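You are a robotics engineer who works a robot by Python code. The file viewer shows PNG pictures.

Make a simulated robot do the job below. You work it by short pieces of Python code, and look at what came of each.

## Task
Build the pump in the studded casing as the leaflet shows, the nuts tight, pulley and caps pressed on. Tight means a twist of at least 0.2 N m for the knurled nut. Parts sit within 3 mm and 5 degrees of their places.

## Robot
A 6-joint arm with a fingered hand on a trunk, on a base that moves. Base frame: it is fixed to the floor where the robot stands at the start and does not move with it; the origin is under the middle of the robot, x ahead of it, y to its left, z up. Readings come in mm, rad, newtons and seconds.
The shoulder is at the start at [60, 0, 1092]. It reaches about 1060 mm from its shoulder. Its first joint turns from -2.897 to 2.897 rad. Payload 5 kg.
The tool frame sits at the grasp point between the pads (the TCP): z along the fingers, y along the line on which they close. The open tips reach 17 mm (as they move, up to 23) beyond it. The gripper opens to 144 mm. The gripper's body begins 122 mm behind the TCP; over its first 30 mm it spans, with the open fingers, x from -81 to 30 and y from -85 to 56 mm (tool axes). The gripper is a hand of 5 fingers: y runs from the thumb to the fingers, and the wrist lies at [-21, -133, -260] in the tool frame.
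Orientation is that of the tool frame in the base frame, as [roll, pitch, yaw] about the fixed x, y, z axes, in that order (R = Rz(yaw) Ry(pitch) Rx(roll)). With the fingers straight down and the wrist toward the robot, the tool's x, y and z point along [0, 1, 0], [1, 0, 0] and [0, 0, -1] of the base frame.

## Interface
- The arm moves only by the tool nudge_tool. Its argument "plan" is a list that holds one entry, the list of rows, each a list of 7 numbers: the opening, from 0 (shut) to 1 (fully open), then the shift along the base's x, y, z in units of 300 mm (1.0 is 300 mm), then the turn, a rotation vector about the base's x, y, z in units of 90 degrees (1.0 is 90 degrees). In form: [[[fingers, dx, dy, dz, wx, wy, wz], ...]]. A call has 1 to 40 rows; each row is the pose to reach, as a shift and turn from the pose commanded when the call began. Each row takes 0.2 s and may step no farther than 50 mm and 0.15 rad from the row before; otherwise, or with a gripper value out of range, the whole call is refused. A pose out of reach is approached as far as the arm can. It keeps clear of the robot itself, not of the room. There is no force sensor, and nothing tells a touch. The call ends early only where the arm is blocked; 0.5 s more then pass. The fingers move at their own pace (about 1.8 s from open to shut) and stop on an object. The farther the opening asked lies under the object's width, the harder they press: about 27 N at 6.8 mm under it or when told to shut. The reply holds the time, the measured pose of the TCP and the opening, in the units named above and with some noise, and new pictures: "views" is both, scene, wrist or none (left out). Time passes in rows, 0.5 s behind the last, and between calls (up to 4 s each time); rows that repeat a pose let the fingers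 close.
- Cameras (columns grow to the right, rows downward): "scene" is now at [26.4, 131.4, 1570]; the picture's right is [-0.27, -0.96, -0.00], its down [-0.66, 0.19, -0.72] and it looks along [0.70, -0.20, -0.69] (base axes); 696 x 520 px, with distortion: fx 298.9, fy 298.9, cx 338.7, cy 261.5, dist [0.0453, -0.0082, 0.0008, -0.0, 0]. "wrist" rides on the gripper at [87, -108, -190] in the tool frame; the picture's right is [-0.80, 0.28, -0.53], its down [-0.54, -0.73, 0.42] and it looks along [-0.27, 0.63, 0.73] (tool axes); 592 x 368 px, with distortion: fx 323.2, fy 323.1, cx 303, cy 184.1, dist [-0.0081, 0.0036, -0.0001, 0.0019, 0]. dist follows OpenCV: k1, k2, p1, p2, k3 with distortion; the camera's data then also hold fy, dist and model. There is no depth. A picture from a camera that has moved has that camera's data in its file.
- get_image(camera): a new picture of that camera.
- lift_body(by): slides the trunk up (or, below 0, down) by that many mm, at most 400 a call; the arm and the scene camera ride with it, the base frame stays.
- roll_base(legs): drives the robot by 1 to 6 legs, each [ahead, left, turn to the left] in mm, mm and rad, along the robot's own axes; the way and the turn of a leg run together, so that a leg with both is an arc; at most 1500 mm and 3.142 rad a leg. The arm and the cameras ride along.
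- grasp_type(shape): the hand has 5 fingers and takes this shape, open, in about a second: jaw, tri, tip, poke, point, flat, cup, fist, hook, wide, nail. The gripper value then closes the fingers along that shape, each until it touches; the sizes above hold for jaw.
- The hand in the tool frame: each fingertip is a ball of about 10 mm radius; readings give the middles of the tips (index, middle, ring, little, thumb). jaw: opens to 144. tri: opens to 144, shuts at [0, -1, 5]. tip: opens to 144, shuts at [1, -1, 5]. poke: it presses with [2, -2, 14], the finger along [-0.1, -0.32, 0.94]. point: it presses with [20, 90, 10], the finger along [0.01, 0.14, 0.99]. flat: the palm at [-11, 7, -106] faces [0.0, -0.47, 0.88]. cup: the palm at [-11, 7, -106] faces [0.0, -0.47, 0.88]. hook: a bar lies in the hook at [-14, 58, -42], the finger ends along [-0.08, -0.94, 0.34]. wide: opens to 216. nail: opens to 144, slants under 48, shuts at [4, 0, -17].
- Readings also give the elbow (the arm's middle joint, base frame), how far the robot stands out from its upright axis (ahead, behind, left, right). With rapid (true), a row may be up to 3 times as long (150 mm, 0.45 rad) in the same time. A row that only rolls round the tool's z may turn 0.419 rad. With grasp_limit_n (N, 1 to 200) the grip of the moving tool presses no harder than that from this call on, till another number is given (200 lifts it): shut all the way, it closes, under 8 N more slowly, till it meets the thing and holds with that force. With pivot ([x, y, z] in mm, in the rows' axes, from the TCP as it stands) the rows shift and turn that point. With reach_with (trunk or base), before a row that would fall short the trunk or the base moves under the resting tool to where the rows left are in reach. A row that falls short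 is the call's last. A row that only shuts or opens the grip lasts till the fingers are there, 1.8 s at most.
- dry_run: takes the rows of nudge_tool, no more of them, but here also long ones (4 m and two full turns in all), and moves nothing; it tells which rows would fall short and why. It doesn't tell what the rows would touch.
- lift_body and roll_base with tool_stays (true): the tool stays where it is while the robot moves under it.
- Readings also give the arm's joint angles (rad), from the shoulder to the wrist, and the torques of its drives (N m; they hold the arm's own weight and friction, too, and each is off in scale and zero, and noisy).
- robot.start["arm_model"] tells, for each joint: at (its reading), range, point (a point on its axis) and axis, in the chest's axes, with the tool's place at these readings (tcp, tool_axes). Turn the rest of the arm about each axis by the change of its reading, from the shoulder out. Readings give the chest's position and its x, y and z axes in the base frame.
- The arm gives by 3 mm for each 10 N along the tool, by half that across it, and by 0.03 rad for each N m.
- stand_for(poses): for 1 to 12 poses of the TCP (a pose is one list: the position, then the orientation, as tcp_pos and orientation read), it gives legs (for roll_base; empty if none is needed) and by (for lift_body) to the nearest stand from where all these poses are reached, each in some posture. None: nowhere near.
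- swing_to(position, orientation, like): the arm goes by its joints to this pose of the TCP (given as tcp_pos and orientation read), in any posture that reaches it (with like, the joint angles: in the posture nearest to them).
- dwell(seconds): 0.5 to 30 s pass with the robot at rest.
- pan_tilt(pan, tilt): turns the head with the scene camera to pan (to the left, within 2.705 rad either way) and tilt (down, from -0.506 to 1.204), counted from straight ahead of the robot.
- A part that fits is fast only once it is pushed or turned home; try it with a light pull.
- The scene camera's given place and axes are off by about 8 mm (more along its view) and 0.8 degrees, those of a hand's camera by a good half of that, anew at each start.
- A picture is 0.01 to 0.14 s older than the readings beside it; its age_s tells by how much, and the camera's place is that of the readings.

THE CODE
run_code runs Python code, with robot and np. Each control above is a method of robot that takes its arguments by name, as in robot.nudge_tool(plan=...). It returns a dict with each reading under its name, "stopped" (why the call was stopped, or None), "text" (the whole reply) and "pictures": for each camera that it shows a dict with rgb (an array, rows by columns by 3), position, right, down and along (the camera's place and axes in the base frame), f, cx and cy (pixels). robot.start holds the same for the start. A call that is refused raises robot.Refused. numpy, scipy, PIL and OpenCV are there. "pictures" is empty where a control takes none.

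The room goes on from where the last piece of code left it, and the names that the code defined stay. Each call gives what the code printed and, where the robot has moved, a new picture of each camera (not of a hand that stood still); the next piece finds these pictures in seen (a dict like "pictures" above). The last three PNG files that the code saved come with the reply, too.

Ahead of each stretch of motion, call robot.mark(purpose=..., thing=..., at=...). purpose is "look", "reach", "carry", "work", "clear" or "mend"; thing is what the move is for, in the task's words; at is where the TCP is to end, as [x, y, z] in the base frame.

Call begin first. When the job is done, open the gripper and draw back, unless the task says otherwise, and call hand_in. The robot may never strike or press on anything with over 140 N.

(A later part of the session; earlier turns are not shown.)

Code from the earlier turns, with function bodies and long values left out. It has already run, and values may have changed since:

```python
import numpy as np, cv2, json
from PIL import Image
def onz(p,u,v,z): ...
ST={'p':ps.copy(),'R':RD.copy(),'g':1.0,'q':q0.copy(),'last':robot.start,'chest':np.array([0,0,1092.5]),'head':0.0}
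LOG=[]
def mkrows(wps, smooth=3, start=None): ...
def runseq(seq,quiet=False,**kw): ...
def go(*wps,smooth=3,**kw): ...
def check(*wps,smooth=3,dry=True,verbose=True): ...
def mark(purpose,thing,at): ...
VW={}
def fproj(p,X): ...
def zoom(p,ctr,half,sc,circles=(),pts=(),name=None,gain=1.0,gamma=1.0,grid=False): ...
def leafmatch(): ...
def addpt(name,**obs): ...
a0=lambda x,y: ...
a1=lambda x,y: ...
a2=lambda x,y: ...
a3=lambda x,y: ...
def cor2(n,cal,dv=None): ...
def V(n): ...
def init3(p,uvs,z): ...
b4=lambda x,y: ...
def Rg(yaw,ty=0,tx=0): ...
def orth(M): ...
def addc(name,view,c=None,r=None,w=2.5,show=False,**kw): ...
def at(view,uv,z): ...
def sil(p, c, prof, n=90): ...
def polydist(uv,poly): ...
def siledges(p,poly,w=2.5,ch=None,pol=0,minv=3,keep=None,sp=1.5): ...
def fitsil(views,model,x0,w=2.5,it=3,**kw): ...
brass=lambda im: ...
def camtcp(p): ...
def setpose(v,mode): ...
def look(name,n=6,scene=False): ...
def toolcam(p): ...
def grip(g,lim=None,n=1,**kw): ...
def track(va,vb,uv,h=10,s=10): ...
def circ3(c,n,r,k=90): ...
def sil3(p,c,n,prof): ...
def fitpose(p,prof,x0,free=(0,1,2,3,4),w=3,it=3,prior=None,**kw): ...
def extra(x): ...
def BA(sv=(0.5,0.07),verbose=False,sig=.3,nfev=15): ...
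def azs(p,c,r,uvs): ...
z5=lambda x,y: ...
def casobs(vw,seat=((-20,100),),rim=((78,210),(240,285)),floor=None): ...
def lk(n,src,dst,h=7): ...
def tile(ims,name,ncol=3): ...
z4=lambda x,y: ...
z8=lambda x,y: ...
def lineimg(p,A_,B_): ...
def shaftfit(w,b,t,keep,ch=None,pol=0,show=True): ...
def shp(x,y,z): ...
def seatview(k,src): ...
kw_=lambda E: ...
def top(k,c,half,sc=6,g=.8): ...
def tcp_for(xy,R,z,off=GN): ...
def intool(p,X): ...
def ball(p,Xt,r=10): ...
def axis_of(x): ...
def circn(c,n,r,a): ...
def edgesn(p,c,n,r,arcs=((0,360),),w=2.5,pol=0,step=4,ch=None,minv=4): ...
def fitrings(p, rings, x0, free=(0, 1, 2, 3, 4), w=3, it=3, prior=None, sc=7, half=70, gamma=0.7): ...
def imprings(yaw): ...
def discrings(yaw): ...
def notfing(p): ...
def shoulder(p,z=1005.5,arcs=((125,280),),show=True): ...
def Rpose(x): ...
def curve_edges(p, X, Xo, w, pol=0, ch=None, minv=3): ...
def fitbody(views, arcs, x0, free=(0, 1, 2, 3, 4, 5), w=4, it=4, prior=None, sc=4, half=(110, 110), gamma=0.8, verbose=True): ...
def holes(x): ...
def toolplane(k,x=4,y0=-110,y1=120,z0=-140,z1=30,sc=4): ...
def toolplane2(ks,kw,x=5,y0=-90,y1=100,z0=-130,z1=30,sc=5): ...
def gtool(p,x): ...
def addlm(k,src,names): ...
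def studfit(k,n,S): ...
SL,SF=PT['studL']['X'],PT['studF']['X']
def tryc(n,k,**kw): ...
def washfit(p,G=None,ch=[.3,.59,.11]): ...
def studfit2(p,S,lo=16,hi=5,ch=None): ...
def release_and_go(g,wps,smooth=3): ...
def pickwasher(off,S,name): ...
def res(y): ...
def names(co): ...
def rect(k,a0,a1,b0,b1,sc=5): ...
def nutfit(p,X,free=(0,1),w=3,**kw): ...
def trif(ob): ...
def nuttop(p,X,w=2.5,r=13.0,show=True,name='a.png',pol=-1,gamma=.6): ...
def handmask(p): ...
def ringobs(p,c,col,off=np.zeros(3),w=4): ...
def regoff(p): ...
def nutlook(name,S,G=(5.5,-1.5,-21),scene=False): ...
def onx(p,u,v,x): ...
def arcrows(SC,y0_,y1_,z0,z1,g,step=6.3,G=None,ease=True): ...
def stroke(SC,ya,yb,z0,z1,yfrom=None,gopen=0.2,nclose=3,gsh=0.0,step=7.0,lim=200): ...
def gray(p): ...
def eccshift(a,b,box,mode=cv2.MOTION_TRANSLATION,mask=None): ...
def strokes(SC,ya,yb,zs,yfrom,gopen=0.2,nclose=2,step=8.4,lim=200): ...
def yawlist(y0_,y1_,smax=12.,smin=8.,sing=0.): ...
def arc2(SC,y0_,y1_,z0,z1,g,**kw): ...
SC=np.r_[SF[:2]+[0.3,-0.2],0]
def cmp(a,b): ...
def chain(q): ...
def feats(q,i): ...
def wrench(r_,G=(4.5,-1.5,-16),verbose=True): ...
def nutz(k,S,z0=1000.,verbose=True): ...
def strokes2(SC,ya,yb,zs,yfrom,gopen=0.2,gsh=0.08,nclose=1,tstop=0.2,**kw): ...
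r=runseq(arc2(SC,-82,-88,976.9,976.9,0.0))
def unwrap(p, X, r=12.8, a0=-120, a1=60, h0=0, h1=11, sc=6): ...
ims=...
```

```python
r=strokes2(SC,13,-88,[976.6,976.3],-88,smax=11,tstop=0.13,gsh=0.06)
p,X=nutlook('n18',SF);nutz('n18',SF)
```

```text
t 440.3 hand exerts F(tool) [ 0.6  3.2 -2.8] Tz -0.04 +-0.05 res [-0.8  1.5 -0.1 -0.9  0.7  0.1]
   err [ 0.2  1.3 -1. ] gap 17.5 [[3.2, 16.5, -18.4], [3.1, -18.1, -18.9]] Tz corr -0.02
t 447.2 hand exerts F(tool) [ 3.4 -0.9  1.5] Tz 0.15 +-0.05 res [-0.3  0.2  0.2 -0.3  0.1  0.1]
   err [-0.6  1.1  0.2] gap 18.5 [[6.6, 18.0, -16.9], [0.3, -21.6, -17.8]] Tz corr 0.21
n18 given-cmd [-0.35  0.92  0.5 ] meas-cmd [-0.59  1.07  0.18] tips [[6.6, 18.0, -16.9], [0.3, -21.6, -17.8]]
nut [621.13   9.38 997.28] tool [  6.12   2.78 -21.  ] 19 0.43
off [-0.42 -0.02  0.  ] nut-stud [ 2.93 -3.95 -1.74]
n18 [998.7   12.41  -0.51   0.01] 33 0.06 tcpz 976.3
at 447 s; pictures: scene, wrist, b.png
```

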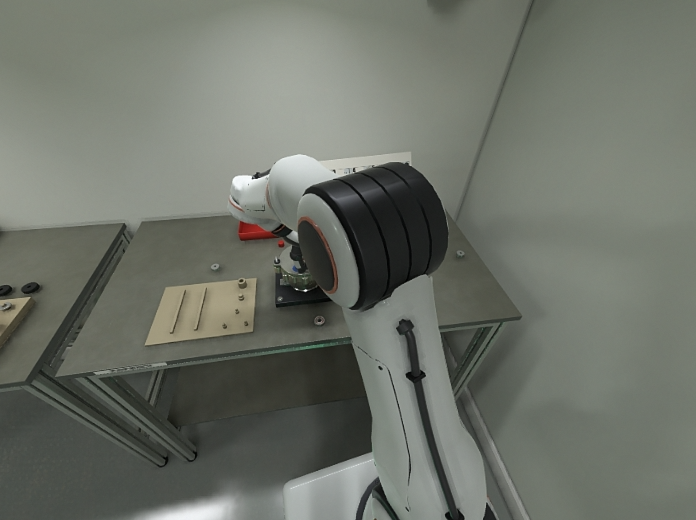

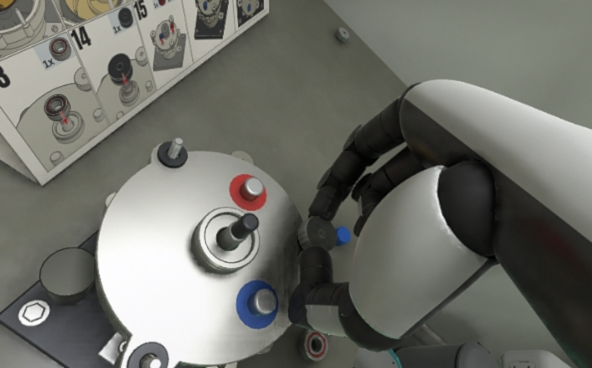

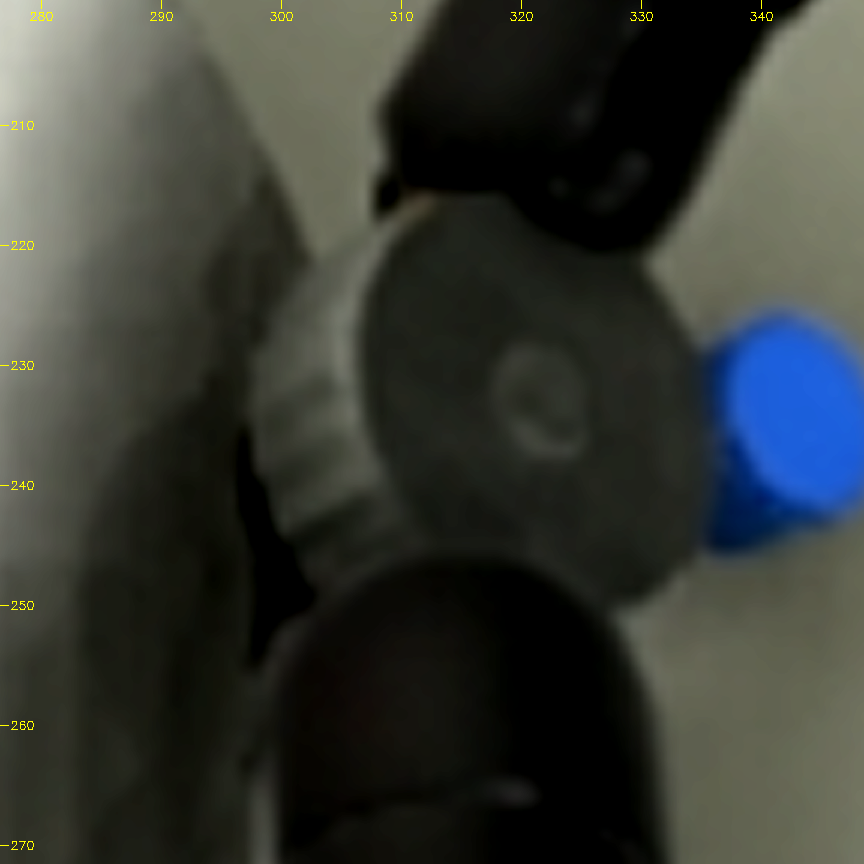

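```python
z=976.3
seq=[(ST['p'],ST['R'],0.2)]+arc2(SC,-88,-48,ST['p'][2],z,0.2,smax=11)
seq+=[(seq[-1][0],seq[-1][1],0.0)]*3
r=runseq(seq,quiet=True,grasp_limit_n=200,rapid=True)
def rep(r,tag=''):
    wv=wrench(r,verbose=False);t_=np.array(r['fingertips']);print(tag,'F',wv[:3].round(1),'Tz %.2f corr %.2f'%(wv[5],wv[5]+.018*wv[0]),'tq7',r['joint torques'][6],'gap',r['finger_gap'],'dx %.1f'%(t_[0,0]-t_[4,0]),t_[[0,4]].tolist());return wv[5]+.018*wv[0]
rep(r,-48);look('n19');ks=['n19'];y_=-48
for i,y1_ in enumerate((-58,-68,-78,-88)):
    r=runseq(arc2(SC,y_,y1_,z,z,0.0),quiet=True);y_=y1_;t_=rep(r,y_);look('n2%d'%i);ks.append('n2%d'%i)
    if t_>0.42: break
ims=[]
for k in ks:
    X=nutz(k,SF,998.5);u_=unwrap(V('w:'+k),X,a0=-80,a1=60,sc=7).astype(float);ims.append(np.clip((u_-25)*3,0,255).astype(np.uint8))
Image.fromarray(np.vstack(ims)).save('a.png')
ims=[np.clip((zoom(V('w:'+k),(315,236),28,8,grid=False).astype(float)-25)*2.2,0,255).astype(np.uint8) for k in ks]
Image.fromarray(np.hstack(ims)).save('b.png')
```

```text
-48 F [ 0.1  2.5 11. ] Tz 0.27 corr 0.27 tq7 0.12 gap 12.7 dx 3.8 [[7.4, 6.9, -19.8], [3.6, -15.6, -21.7]]
n19 given-cmd [2.1  1.9  8.76] meas-cmd [ 1.89  0.77 10.  ] tips [[7.4, 6.9, -19.8], [3.6, -15.6, -21.7]]
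-58 F [-5.9  2.4  8.5] Tz 0.16 corr 0.05 tq7 -0.21 gap 0.0 dx 10.6 [[7.5, -5.3, -22.1], [-3.1, -6.9, -24.6]]
n20 given-cmd [1.16 3.37 8.74] meas-cmd [1.23 3.07 8.5 ] tips [[7.5, -5.3, -22.1], [-3.1, -6.9, -24.6]]
-68 F [-3.9  2.2 11. ] Tz 0.13 corr 0.06 tq7 -0.19 gap 0.0 dx 11.7 [[7.5, -5.3, -22.1], [-4.2, -4.6, -23.9]]
n21 given-cmd [-0.31  2.75  8.37] meas-cmd [0.51 3.16 8.4 ] tips [[7.5, -5.3, -22.1], [-4.2, -4.6, -23.9]]
-78 F [-3.8  2.4 12.8] Tz 0.14 corr 0.08 tq7 -0.21 gap 0.0 dx 11.7 [[7.5, -5.3, -22.1], [-4.2, -4.6, -23.9]]
n22 given-cmd [1.22 2.38 8.1 ] meas-cmd [0.51 2.96 8.3 ] tips [[7.5, -5.3, -22.1], [-4.2, -4.6, -23.9]]
-88 F [-3.6  3.4 14.8] Tz 0.15 corr 0.09 tq7 -0.2 gap 0.0 dx 12.5 [[8.3, -3.7, -22.1], [-4.2, -4.6, -23.9]]
n23 given-cmd [1.59 1.61 7.78] meas-cmd [1.41 2.87 8.  ] tips [[8.3, -3.7, -22.1], [-4.2, -4.6, -23.9]]
n19 [998.4   12.31  -0.     0.  ] 11 0.05 tcpz 983.5
Traceback (most recent call last):
  File "code212", line 6, in <lambda>
    s=least_squares(lambda y:np.r_[cres(w_,E,*un(y)),y[2:4]*3,(y[1]-12.2)*1.],[X[2],rr_,0,0],loss='cauchy',f_scale=.25);X,rr_=un(s.x)
                                   ~~~~^^^^^^^^^^^^^
  File "code9", line 67, in cres
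    X=onzs(p,uv,c[2]);d=X[:,:2]-np.array(c[:2]);a=np.arctan2(d[:,1],d[:,0])
  File "code9", line 21, in onzs
    d=rays(p,uv); return p['position']+d*((z-p['position'][2])/d[:,2])[:,None]
  File "code9", line 18, in rays
    x=cv2.undistortPoints(np.array(uv,float).reshape(-1,1,2),K(p),np.array(p['dist'],float))[:,0]
      ~~~~~~~~~~~~~~~~~~~^^^^^^^^^^^^^^^^^^^^^^^^^^^^^^^^^^^^^^^^^^^^^^^^^^^^^^^^^^^^^^^^^^^
cv2.error: OpenCV(4.12.0) /io/opencv/modules/calib3d/src/undistort.dispatch.cpp:347: error: (-215:Assertion failed) CV_IS_MAT(_src) && CV_IS_MAT(_dst) && (_src->rows == 1 || _src->cols == 1) && (_dst->rows == 1 || _dst->cols == 1) && _src->cols + _src->rows - 1 == _dst->rows + _dst->cols - 1 && (CV_MAT_TYPE(_src->type) == CV_32FC2 || CV_MAT_TYPE(_src->type) == CV_64FC2) && (CV_MAT_TYPE(_dst->type) == CV_32FC2 || CV_MAT_TYPE(_dst->type) == CV_64FC2) in function 'cvUndistortPointsInternal'
at 454 s; pictures: scene, wrist
```

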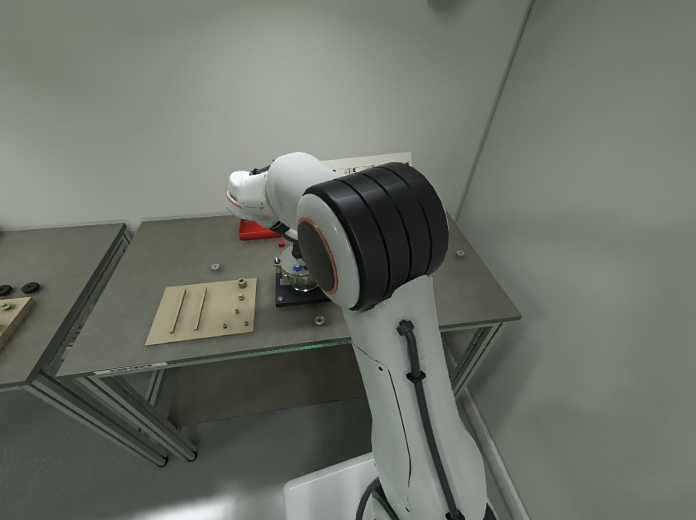

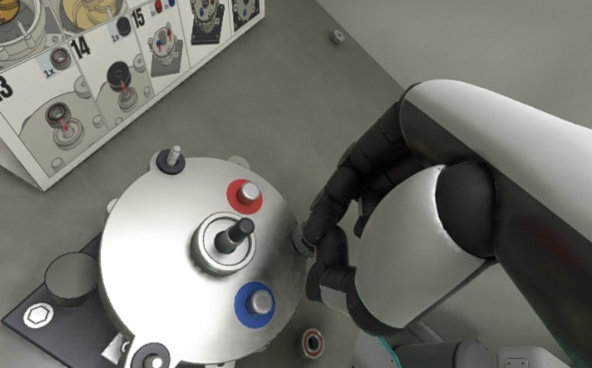

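```python
NL=np.array([818,313.3,876.6]);ob=[];ims=[]
for k in ['w:w8','w:w9','w:w10','w:w11']:
    w_=V(k);ims.append(zoom(w_,NL,22,10,circles=[(NL,12.6),(NL,3)]))
Image.fromarray(np.vstack([np.hstack(ims[:2]),np.hstack(ims[2:])])).save('a.png')
for r_ in LOG:
    if r_.get('shape')=='tri' and 10<r_['finger_gap']<45: print(r_['time'],r_['finger_gap'],r_['fingertips'])
for k in VW:
    t_=VW[k]['tips']
    if t_[1,2]>-10 and abs(t_[0,1]-t_[4,1])<70: print(k,t_[[0,1,4]].tolist())
```

```text
63.9 39.0 [[12.5, 28.4, 5.6], [-12.2, 30.1, 4.7], [-35.1, -8.7, -89.9], [-51.6, -8.5, -99.1], [-0.2, -31.9, 4.5]]
65.8 38.9 [[12.5, 28.4, 5.6], [-12.2, 30.1, 4.7], [-36.1, -6.7, -93.2], [-51.8, -7.9, -99.7], [-0.2, -31.9, 4.5]]
69.6 39.9 [[12.2, 28.4, 4.5], [-12.2, 30.1, 4.7], [-36.1, -6.7, -93.2], [-51.8, -7.9, -99.7], [-0.2, -31.9, 4.5]]
71.1 39.6 [[11.8, 28.2, 5.8], [-11.6, 29.3, 4.8], [-35.9, -6.5, -92.0], [-52.2, -7.9, -98.3], [0.8, -34.0, 4.6]]
71.9 39.7 [[11.8, 28.2, 5.8], [-12.3, 29.8, 5.9], [-35.9, -6.5, -92.0], [-52.2, -7.9, -98.3], [0.6, -33.1, 5.4]]
72.1 39.7 [[11.8, 28.2, 5.8], [-12.3, 29.8, 5.9], [-35.9, -6.5, -92.0], [-52.2, -7.9, -98.3], [0.6, -33.1, 5.4]]
78.4 35.8 [[12.7, 27.4, 5.9], [-11.7, 28.3, 4.8], [-35.5, -10.7, -79.0], [-51.0, -11.3, -87.7], [0.1, -28.0, 4.0]]
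101.2 37.5 [[11.7, 29.4, 6.1], [-11.7, 29.0, 6.0], [-34.8, -9.8, -78.9], [-52.2, -12.1, -87.8], [0.0, -30.0, 4.1]]
104.9 37.6 [[11.7, 29.4, 6.1], [-11.7, 29.0, 6.0], [-34.8, -9.8, -78.9], [-52.2, -12.1, -87.8], [0.0, -30.0, 4.1]]
105.9 20.1 [[12.3, 19.9, 5.8], [-12.1, 19.6, 5.9], [-34.8, -9.8, -78.9], [-52.2, -12.1, -87.8], [-0.3, -22.6, 4.5]]
107.6 14.1 [[11.9, 13.5, 5.6], [-12.6, 14.2, 5.4], [-35.3, -8.0, -87.4], [-52.1, -10.8, -96.4], [0.5, -18.3, 2.7]]
222.5 21.3 [[13.7, 21.4, 6.9], [-11.7, 22.6, 6.5], [-36.7, -9.9, -79.8], [-50.8, -12.3, -87.8], [0.1, -23.3, 4.4]]
bush25 [[12.5, 28.4, 5.6], [-12.2, 30.1, 4.7], [-0.2, -31.9, 4.5]]
bush26 [[12.5, 28.4, 5.6], [-12.2, 30.1, 4.7], [-0.2, -31.9, 4.5]]
bush27 [[12.2, 28.4, 4.5], [-12.2, 30.1, 4.7], [-0.2, -31.9, 4.5]]
bush28 [[11.8, 28.2, 5.8], [-11.6, 29.3, 4.8], [0.8, -34.0, 4.6]]
bush29 [[11.8, 28.2, 5.8], [-12.3, 29.8, 5.9], [0.6, -33.1, 5.4]]
sh1 [[12.7, 27.4, 5.9], [-11.7, 28.3, 4.8], [0.1, -28.0, 4.0]]
sh2 [[12.4, 6.3, 5.8], [-12.0, 7.7, 5.2], [0.7, -13.0, 2.9]]
sh3 [[12.4, 6.3, 5.8], [-12.0, 7.7, 5.2], [0.7, -13.0, 2.9]]
sh4 [[12.4, 6.3, 5.8], [-12.2, 6.7, 4.9], [0.9, -12.9, 3.3]]
sh5 [[12.4, 6.3, 5.8], [-12.2, 6.7, 4.9], [0.9, -12.9, 3.3]]
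sh6 [[12.4, 6.3, 5.8], [-12.2, 6.7, 4.9], [0.9, -12.9, 3.3]]
sh7 [[12.4, 6.3, 5.8], [-12.2, 6.7, 4.9], [0.9, -12.9, 3.3]]
sh8 [[12.4, 6.3, 5.8], [-12.2, 6.7, 4.9], [0.5, -11.4, 2.4]]
sh9 [[12.4, 6.3, 5.8], [-12.2, 6.7, 4.9], [0.5, -11.4, 2.4]]
sh10 [[12.4, 6.3, 5.8], [-12.2, 6.7, 4.9], [1.2, -12.7, 2.9]]
sh11 [[12.4, 6.3, 5.8], [-12.2, 6.7, 4.9], [1.2, -12.7, 2.9]]
sh12 [[11.7, 29.4, 6.1], [-11.7, 29.0, 6.0], [0.0, -30.0, 4.1]]
th1 [[11.7, 29.4, 6.1], [-11.7, 29.0, 6.0], [0.0, -30.0, 4.1]]
th2 [[12.3, 19.9, 5.8], [-12.1, 19.6, 5.9], [-0.3, -22.6, 4.5]]
th3 [[11.9, 13.5, 5.6], [-12.6, 14.2, 5.4], [0.5, -18.3, 2.7]]
th4 [[11.9, 13.5, 5.6], [-12.6, 14.2, 5.4], [0.5, -18.3, 2.7]]
g5 [[11.9, 7.7, 6.2], [-11.5, 9.2, 5.9], [0.5, -13.4, 5.1]]
at 454 s; pictures: a.png
```

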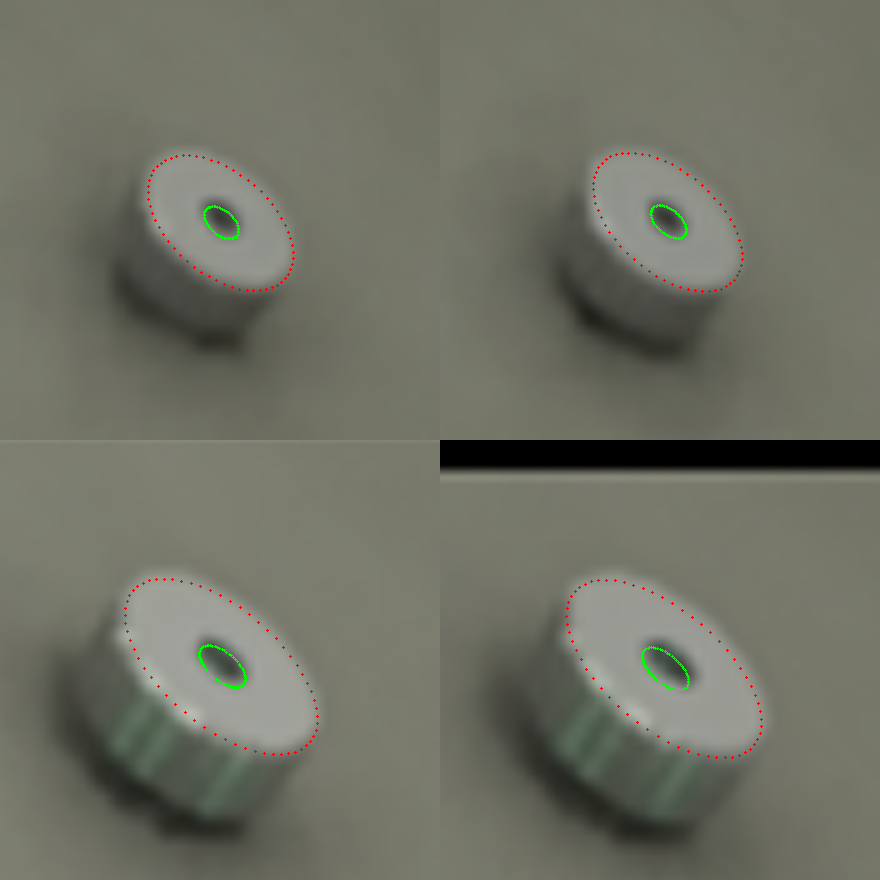

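```python
NL=np.array([818.3,313.4,876.6])
RN=Rg(10);ph=tcp_for(NL,RN,872,np.array([3.8,-1.3,0]));print(ph)
p0=ST['p'].copy()
wps=[(np.r_[p0[:2],1002],None,0.0,14),(np.r_[p0[:2],1036],Rg(-82),0.12,25),([720,170,1036],Rg(-30),0.26,40),(np.r_[ph[:2]-[6,10],935],RN,0.26,40),(ph+[0,0,14],RN,0.26,30)]
Q=check(*wps)
mark('clear','knurled nut',[p0[0],p0[1],1036])
seq=mkrows(wps,2)
r=runseq(seq[:4],grasp_limit_n=200)
mark('reach','knurled nut',[ph[0],ph[1],856.5])
r=runseq(seq[4:])
p=look('m1',scene=True);X=nuttop(p,NL)
```

```text
[820.24 309.28 872.  ]
rows 21 maxerr 0.0 qend [-0.4   0.88  0.    1.13 -0.42  0.59  0.27] min|q6| 0.59 maxdq [0.03 0.07 0.   0.08 0.11 0.09 0.17]
every row is in reach
fingertips at the last pose, as now bent (base frame): [[815.0, 317.0, 908.0], [819.0, 297.0, 969.0], [820.0, 273.0, 979.0], [821.0, 257.0, 986.0], [816.0, 305.0, 910.0]]
t 455.5 stop None tcp [ 616.1   10.2 1028.3] err [ 0.71 -0.93  0.8 ] rerr [-0.05  0.11  0.15] gap 10.8 q [-0.27  0.31  0.    1.67 -1.13  1.59  1.47] tq [  0.06 -22.14   0.12 -12.36  -2.56  -0.29  -0.02]
t 459.2 stop None tcp [821.  312.  886.3] err [0.76 2.72 0.3 ] rerr [-0.24  0.05 -0.19] gap 35.4 q [-0.4   0.88  0.    1.13 -0.44  0.6   0.28] tq [  0.49 -33.54   0.18 -14.07  -0.6   -3.     0.02]
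m1 given-cmd [-0.34  2.37  0.01] meas-cmd [0.76 2.72 0.3 ] tips [[3.2, 27.7, -15.8], [1.8, -30.2, -18.0]]
nut [817.53 315.04 876.6 ] tool [ 4.27 -2.26  9.53] 68 0.23
at 459 s; pictures: scene, wrist, a.png
```

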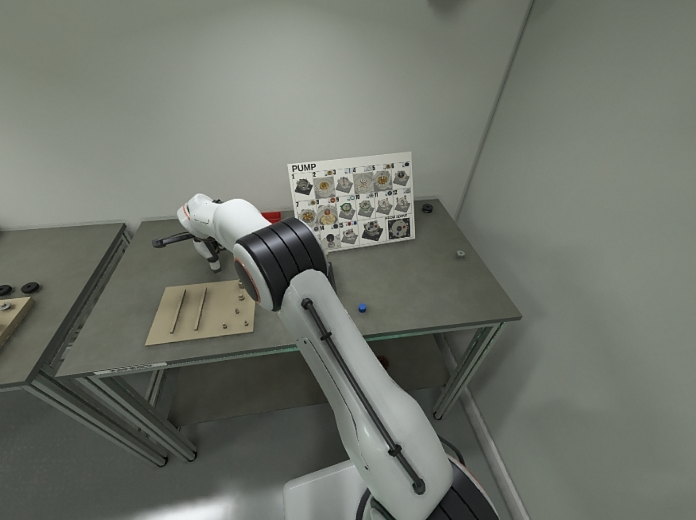

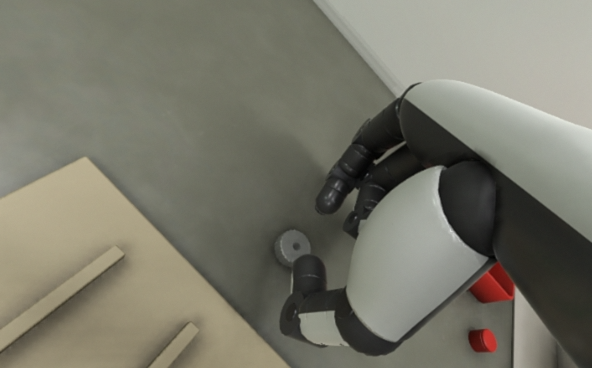

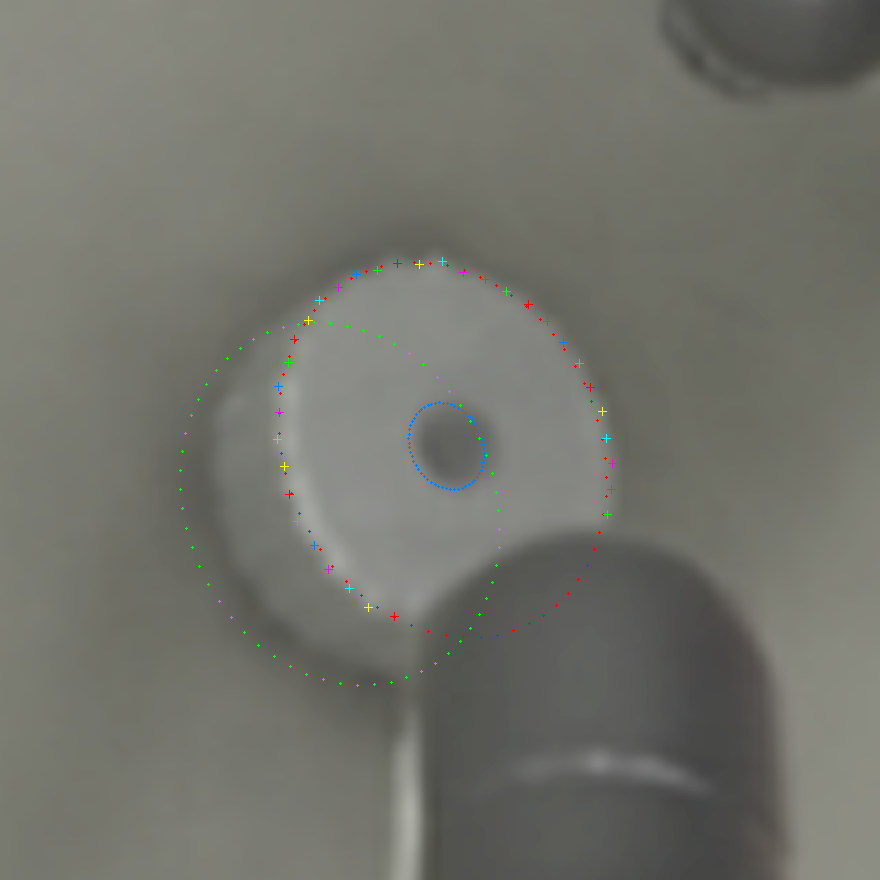

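```python
pg=np.r_[ph[:2]+RN[:2,:2]@np.array([0.3,-0.6]),856.5]
r=go((pg+[0,0,6],None,None,12),(pg,None,0.25,4),smooth=1)
r=runseq([(pg,ST['R'],0.0)]*5,grasp_limit_n=14); print(r['fingertips'])
mark('carry','knurled nut',[SL[0],SL[1],981])
r=go((pg+[0,0,6],None,None,3),(pg+[0,0,22],None,None,8),smooth=1); print(r['fingertips'])
p,X=None,None
p=look('m2');X=nuttop(p,p['tp']+p['tR']@np.array([4.2,-1.6,-21.]),pol=0)
```

```text
t 460.5 stop None tcp [818.5 310.  855. ] err [-1.1   0.53 -1.5 ] rerr [-0.13  0.07 -0.19] gap 36.6 q [-0.4   0.91  0.    1.15 -0.45  0.54  0.33] tq [  0.08 -33.57   0.17 -14.17  -0.67  -3.03   0.02]
t 462.5 stop None tcp [818.5 310.1 855. ] err [-1.1   0.63 -1.5 ] rerr [-0.01  0.03 -0.36] gap 19.1 q [-0.4   0.91  0.    1.15 -0.45  0.54  0.33] tq [  0.16 -33.44  -0.02 -14.44  -0.47  -2.91   0.01]
[[4.7, 18.7, -16.0], [-12.0, -3.9, -83.5], [-34.7, -8.6, -92.0], [-52.2, -7.7, -100.9], [4.0, -22.2, -18.2]]
t 463.8 stop None tcp [819.5 309.3 877.9] err [-0.1  -0.17 -0.6 ] rerr [-0.01  0.03 -0.36] gap 19.1 q [-0.4   0.88  0.    1.15 -0.44  0.58  0.3 ] tq [  0.51 -33.02   0.23 -14.29  -0.47  -2.75   0.  ]
[[4.7, 18.7, -16.0], [-12.0, -3.9, -83.5], [-35.6, -6.2, -93.2], [-52.7, -8.7, -99.4], [4.0, -22.2, -18.2]]
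m2 given-cmd [0.97 0.31 0.87] meas-cmd [-0.1  -0.17 -0.6 ] tips [[4.7, 18.7, -16.0], [4.0, -22.2, -18.2]]
nut [817.39 312.88 899.49] tool [  3.76  -1.85 -21.  ] 34 0.13
at 464 s; pictures: scene, wrist, a.png
```

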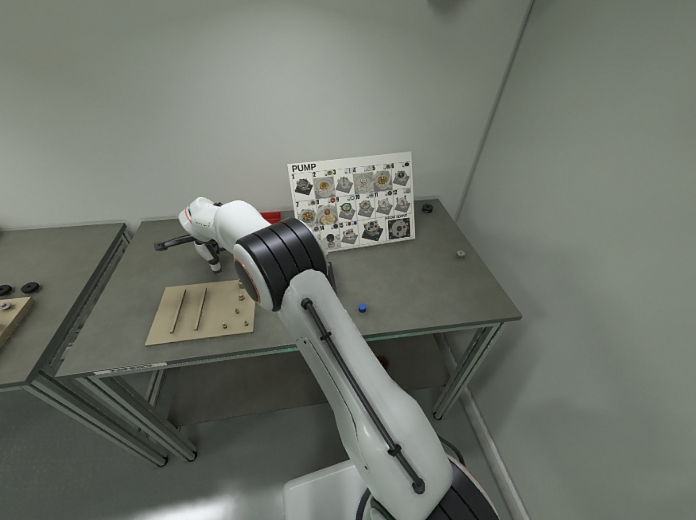

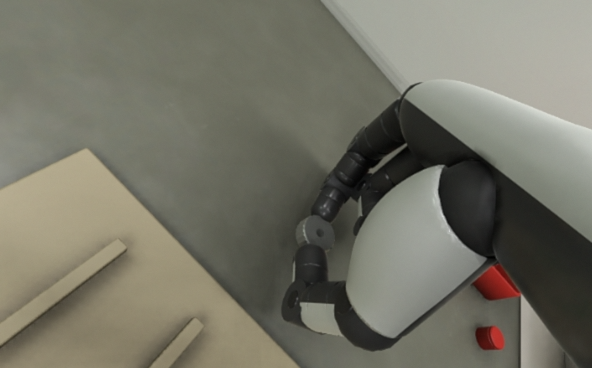

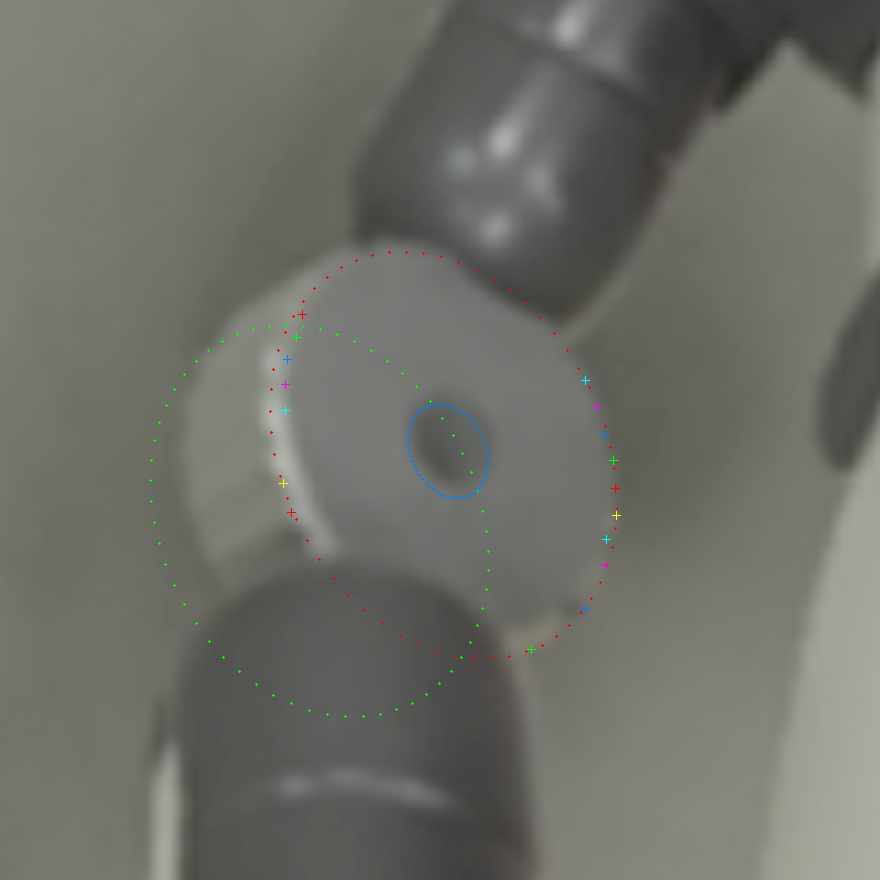

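```python
RL=Rg(58);GN1=np.array([4.2,-1.8,-21.]);pF=tcp_for(SL,RL,998,GN1)+[0.2,0.0,0];print(pF)
p0=ST['p'].copy()
wps=[(p0+[-3,-4,25],None,None,18),([760,240,995],Rg(32),None,38),([pF[0]+6,pF[1]+10,1016],RL,None,36),(pF,RL,None,10)]
Q=check(*wps,dry=False)
r=go(*wps);print(r['fingertips'])
p=look('m3',scene=True);X=nuttop(p,p['tp']+p['tR']@GN1,pol=0);print(regoff(p))
zoom(p,SL-[0,0,5],32,14,circles=[(SL-[0,0,15.7],3),(SL-[0,0,8],3),(SL-[0,0,15.7],9),(SL-[0,0,18.7],9)],gamma=.7,name='b.png')
```

```text
[676.92 119.13 998.  ]
rows 15 maxerr 0.0 qend [ 0.01  0.4   0.    1.62  0.44  1.04 -1.71] min|q6| 0.57 maxdq [0.06 0.08 0.   0.07 0.17 0.11 0.26]
t 467.1 stop None tcp [676.7 119.5 998.7] err [-0.22  0.37  0.7 ] rerr [-0.03 -0.12 -0.06] gap 19.1 q [ 0.01  0.4   0.    1.62  0.45  1.04 -1.7 ] tq [  0.28 -24.71   0.14 -13.7    2.06   0.48   0.07]
[[4.7, 18.7, -16.0], [-12.0, -3.9, -83.5], [-35.6, -6.2, -93.2], [-52.7, -8.7, -99.4], [4.0, -22.2, -18.2]]
m3 given-cmd [0.01 0.76 0.9 ] meas-cmd [-0.22  0.37  0.7 ] tips [[4.7, 18.7, -16.0], [4.0, -22.2, -18.2]]
nut [ 672.36  120.55 1019.58] tool [  4.29  -1.49 -21.  ] 28 0.16
[0.26 0.91 0.  ]
at 467 s; pictures: scene, wrist, a.png, b.png
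```

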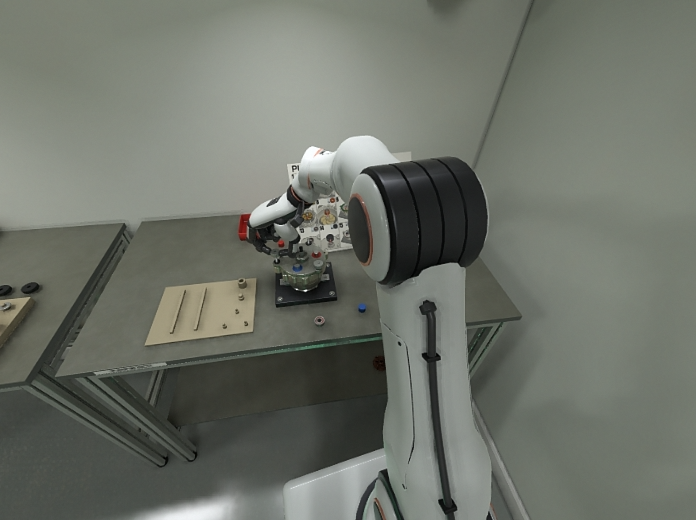

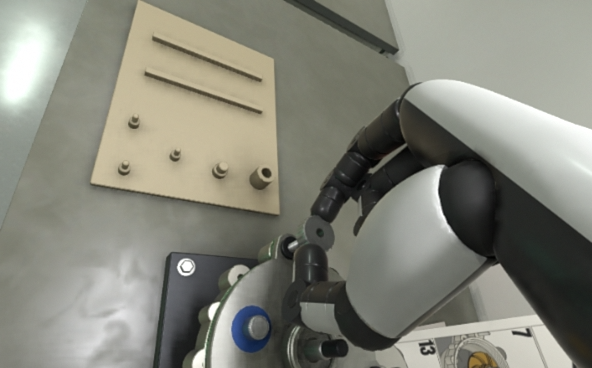

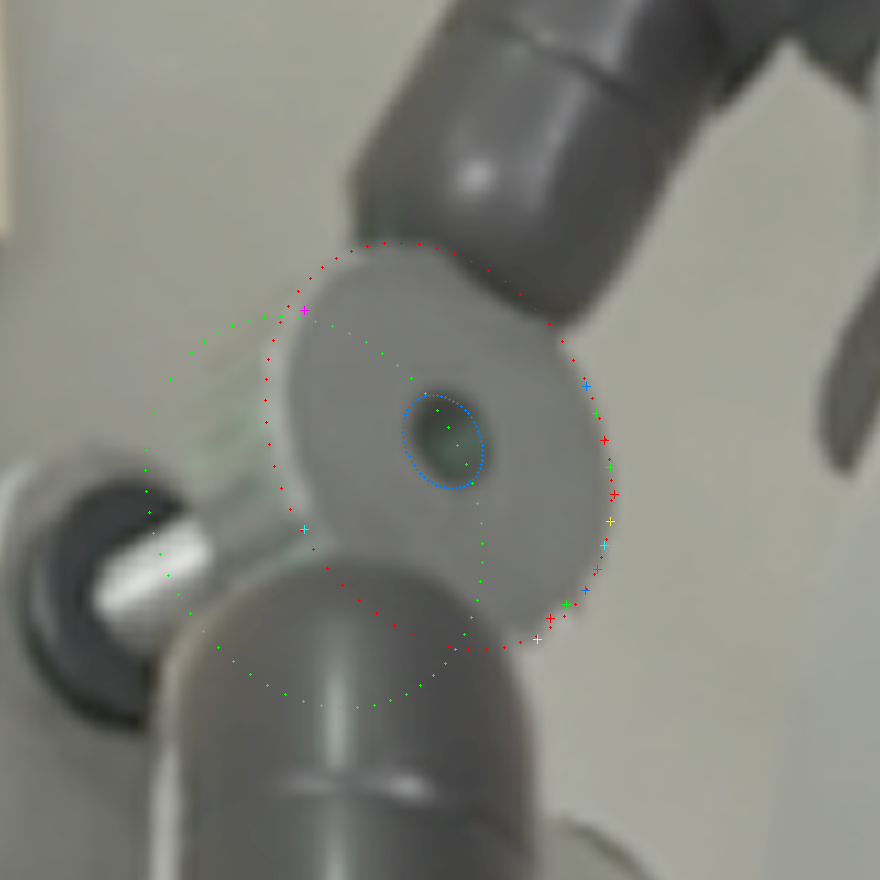

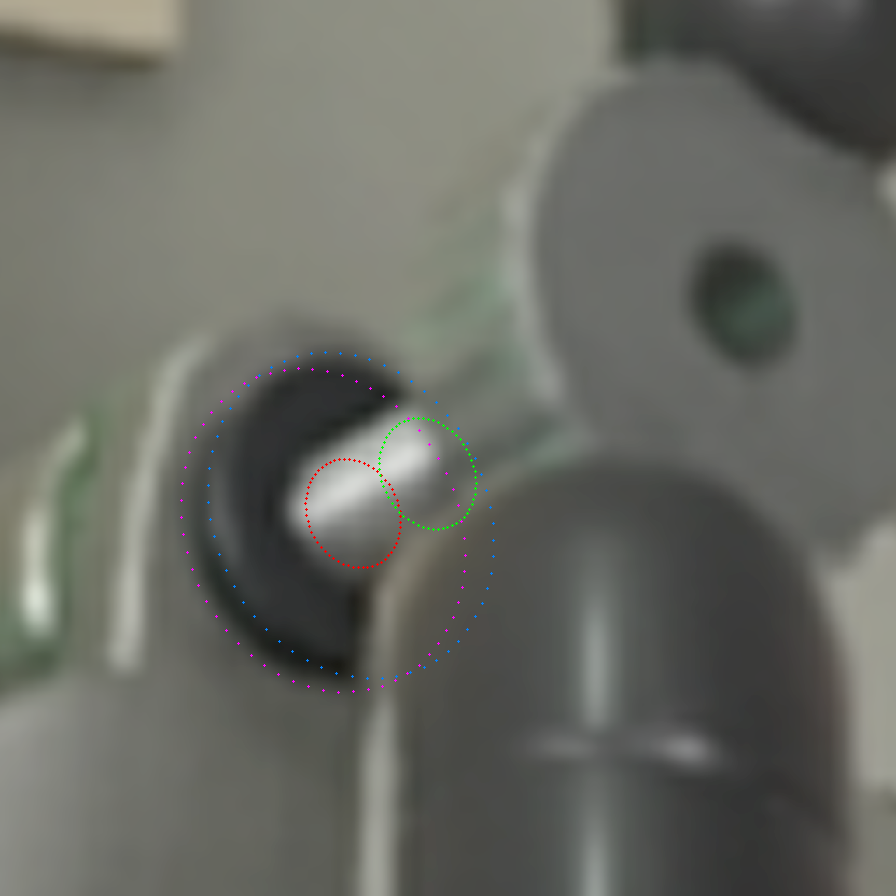

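```python
pt=ST['p']+[-0.2,0.6,0]
r=go((np.r_[pt[:2],994],None,None,2.5),(np.r_[pt[:2],989.5],None,None,1.5),smooth=1);wv=wrench(r)
if wv[2]<2.5:
    r=go((np.r_[pt[:2],980],None,None,2.4),smooth=1);wv=wrench(r)
print(r['fingertips'])
p,X=nutlook('m4',SL,G=(4.2,-1.6,-21))
```

```text
t 468.5 stop None tcp [675.9 119.3 988.3] err [-0.82 -0.43 -1.2 ] rerr [ 0.03 -0.02 -0.06] gap 19.1 q [ 0.01  0.41  0.    1.62  0.46  1.02 -1.71] tq [  0.6  -25.43   0.21 -13.52   2.15   0.39  -0.03]
t 468.5 hand exerts F(tool) [-0.3 -0.3 -0.9] Tz -0.03 +-0.06 res [ 0.6  0.3  0.5  0.9  0.3 -0.2]
t 469.5 stop None tcp [676.8 120.3 980.2] err [0.08 0.57 0.2 ] rerr [ 0.07 -0.18 -0.06] gap 19.0 q [ 0.01  0.42  0.    1.64  0.48  1.   -1.72] tq [ -0.38 -24.27   0.21 -13.     2.54   0.21   0.03]
t 469.5 hand exerts F(tool) [-1.   2.9  1.7] Tz 0.06 +-0.06 res [ 0.8  0.   1.   1.4  0.2 -0.4]
[[4.5, 17.9, -15.5], [-12.0, -3.9, -83.5], [-35.6, -6.2, -93.2], [-52.7, -8.7, -99.4], [4.0, -22.2, -18.2]]
m4 given-cmd [0.33 1.04 1.32] meas-cmd [0.08 0.57 0.2 ] tips [[4.5, 17.9, -15.5], [4.0, -22.2, -18.2]]
nut [ 672.39  121.03 1001.48] tool [  4.13  -1.71 -21.  ] 36 0.2
off [-0.04  0.96  0.  ] nut-stud [ 0.22 -0.36  1.75]
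at 470 s; pictures: scene, wrist, b.png
```

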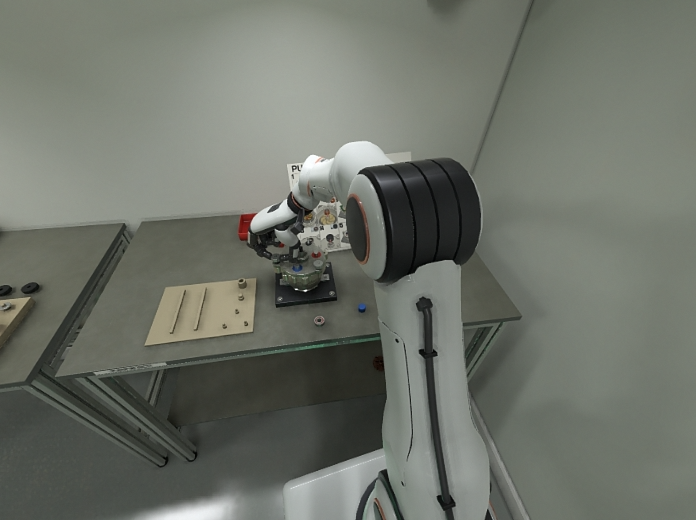

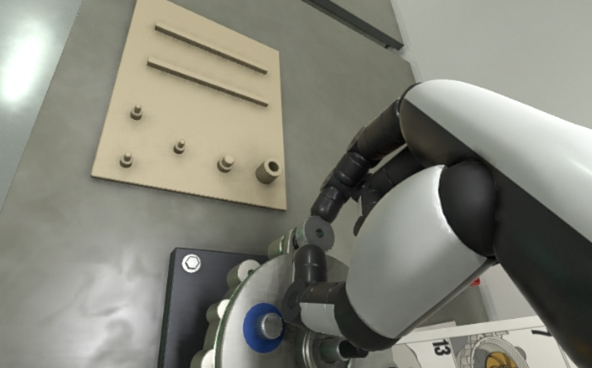

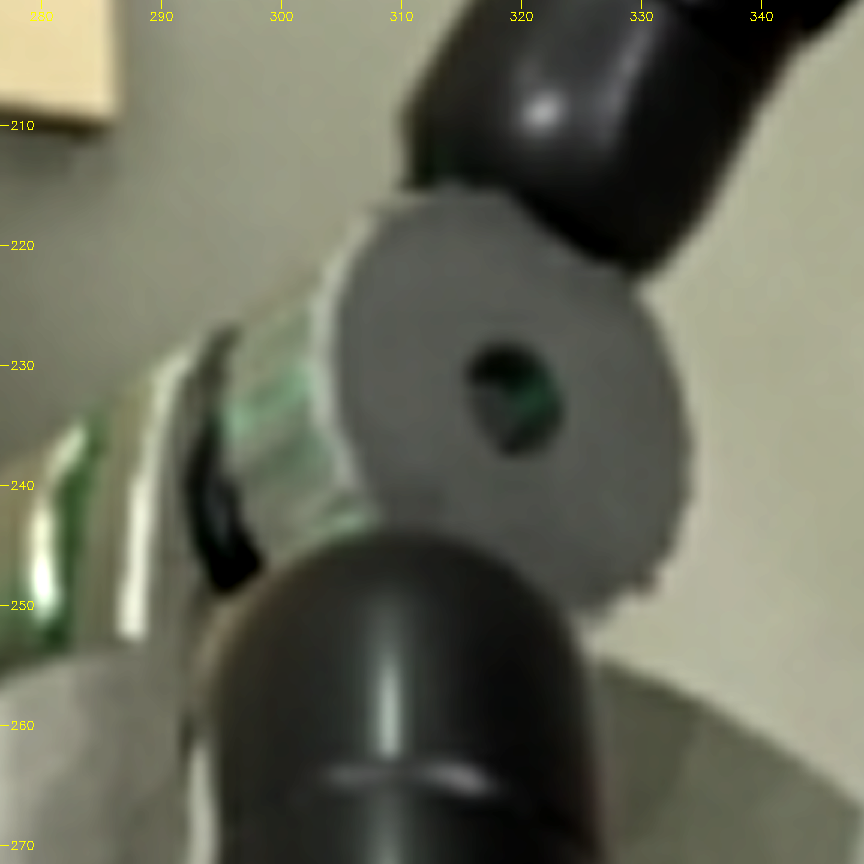

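```python
GP=np.array([4.0,-1.8,0.])
SCL=np.r_[(ST['p']+ST['R']@GP)[:2],0]+[0.1,-0.2,0];print(SCL,SL)
mark('work','knurled nut',[SCL[0],SCL[1],979])
r=runseq(arc2(SCL,58,-62,979.6,979.0,0.0,smax=9,smin=7,sing=10),rapid=True);rep(r)
p,X=nutlook('m5',SL,G=(4.2,-1.6,-21))
NR=np.array([667,-494,876.6]);ims=[]
for k in ['w:c1','w:c2','w:c3','w:n8','w:n13','w:m5','s:m3','s:n8']:
    w_=V(k);ims.append(zoom(w_,NR,20,9,circles=[(NR,12.6)],grid=True))
Image.fromarray(np.vstack([np.hstack(ims[:4]),np.hstack(ims[4:])])).save('a.png')
```

```text
[672.48 120.12   0.  ] [672.21 120.43 999.73]
t 473.1 stop None tcp [670.  117.1 980.3] err [0.21 0.45 1.3 ] rerr [ 0.24 -0.13  0.25] gap 19.4 q [-0.4   0.45  0.    1.6  -1.09  1.35  1.42] tq [ -0.04 -23.28   0.13 -11.74  -1.52  -0.29  -0.03]
 F [-0.9 -1.5  2.4] Tz 0.12 corr 0.10 tq7 -0.03 gap 19.4 dx 1.3 [[4.5, 17.9, -15.5], [3.2, -22.6, -17.9]]
m5 given-cmd [-0.1   0.95  1.34] meas-cmd [0.21 0.45 1.3 ] tips [[4.5, 17.9, -15.5], [3.2, -22.6, -17.9]]
nut [ 672.09  118.98 1001.01] tool [  2.9   -0.59 -21.01] 31 0.13
off None nut-stud [-0.12 -1.45  1.28]
at 473 s; pictures: scene, wrist, b.png, a.png
```

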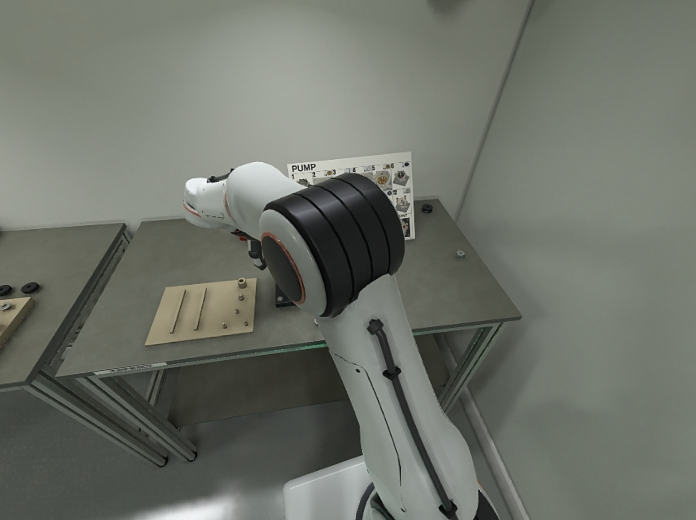

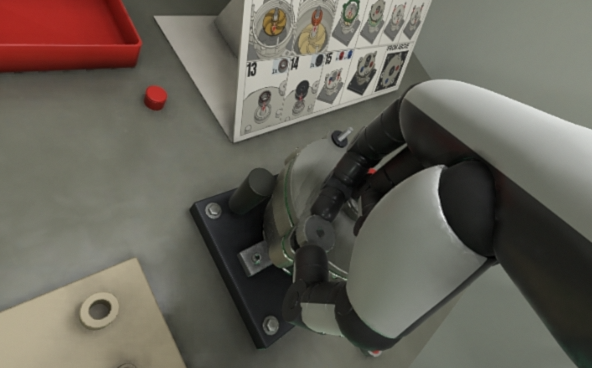

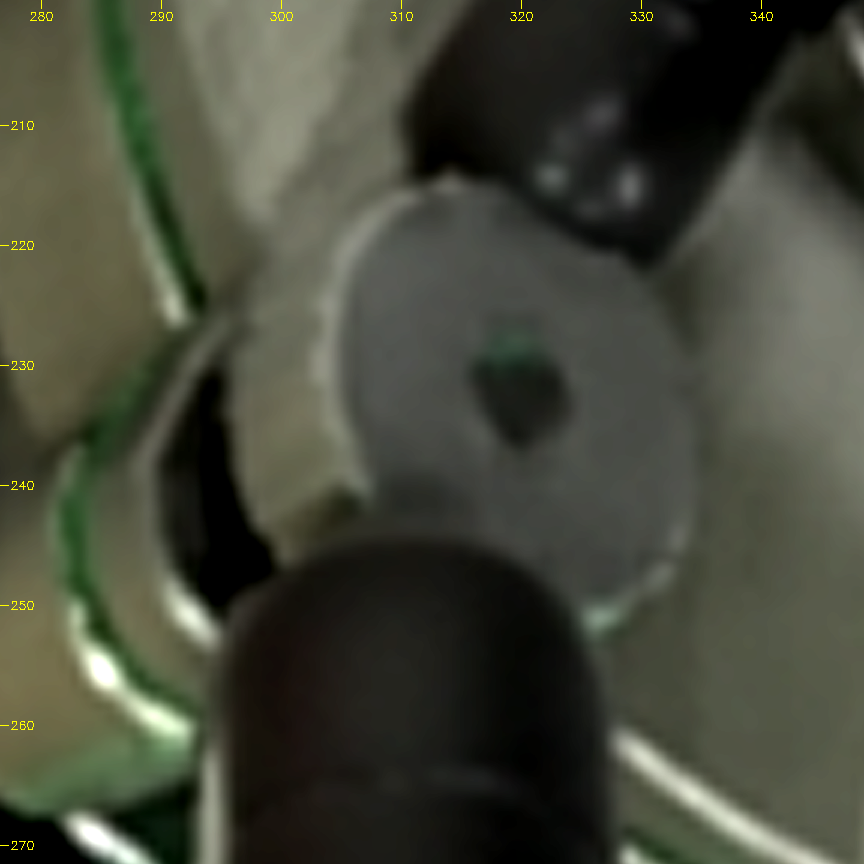

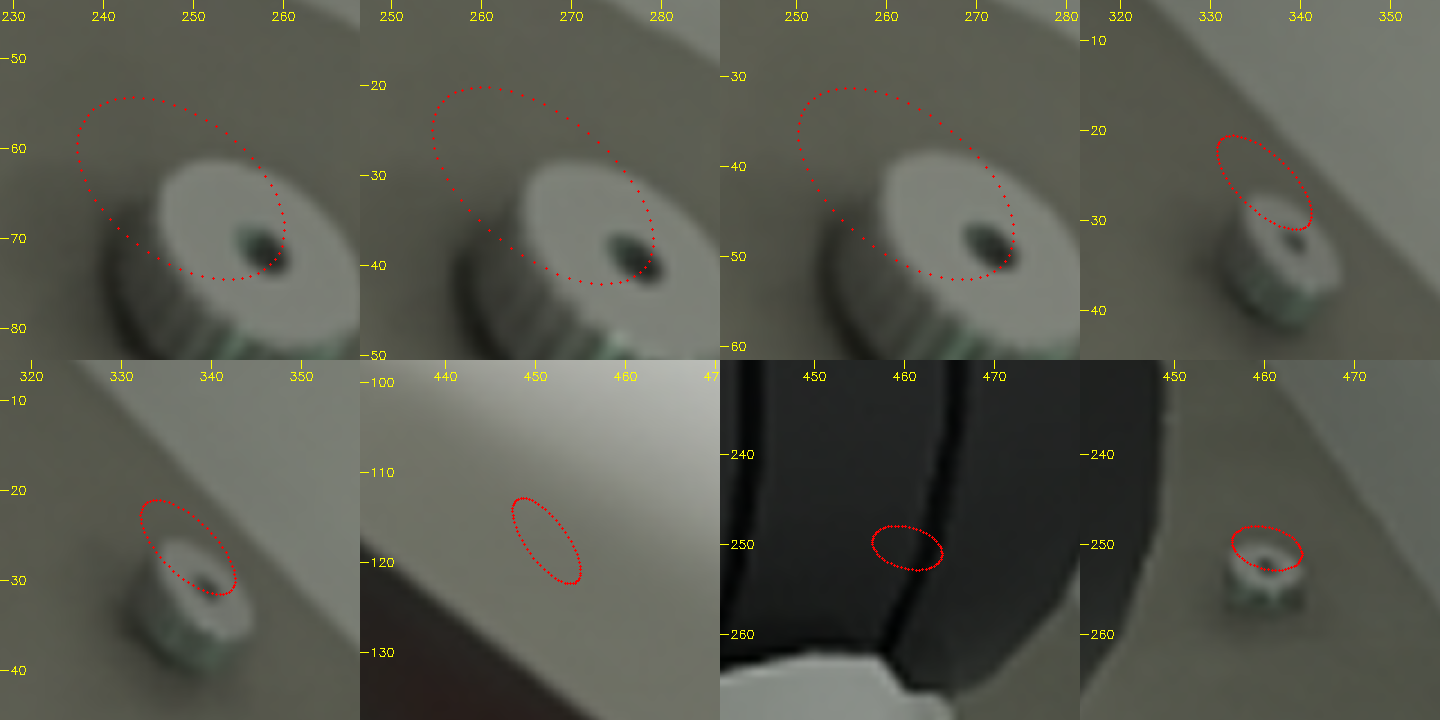

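```python
for k,(u_,v_) in {'w:c1':(257.8,71.4),'w:c2':(277,39.2),'w:c3':(271.7,48.9),'w:n8':(339.3,32.3),'w:n13':(339.6,30.8),'s:n8':(460.2,252.3)}.items(): print(k,onz(V(k),u_,v_,876.6))
NR=np.array([*onz(V('w:c3'),271.7,48.9,876.6)]);print(NR)
RN=Rg(0);ph=tcp_for(NR,RN,888,np.array([3.8,-1.3,0]));print(ph)
p0=ST['p'].copy()
wps=[(p0+[0,0,26],None,None,13),(np.r_[p0[:2],1042],None,None,28),([660,-100,1045],Rg(-35),0.26,44),(np.r_[ph[:2]+[0,25],945],RN,0.26,44),(ph,RN,0.26,25)]
Q=check(*wps)
```

```text
w:c1 [ 657.52 -488.38  876.6 ]
w:c2 [ 657.31 -488.39  876.6 ]
w:c3 [ 657.57 -489.25  876.6 ]
w:n8 [ 655.34 -483.08  876.6 ]
w:n13 [ 659.08 -486.28  876.6 ]
s:n8 [ 658.56 -488.29  876.6 ]
[ 657.57 -489.25  876.6 ]
[ 658.87 -493.65  888.  ]
rows 23 maxerr 0.0 qend [ 0.84  0.91  0.    1.08  0.42  0.94 -1.48] min|q6| 0.52 maxdq [0.11 0.11 0.   0.14 0.22 0.16 0.33]
every row is in reach
fingertips at the last pose, as now bent (base frame): [[677.0, -489.0, 904.0], [655.0, -505.0, 971.0], [652.0, -529.0, 981.0], [651.0, -546.0, 988.0], [636.0, -490.0, 906.0]]
at 473 s; pictures: scene, wrist
```

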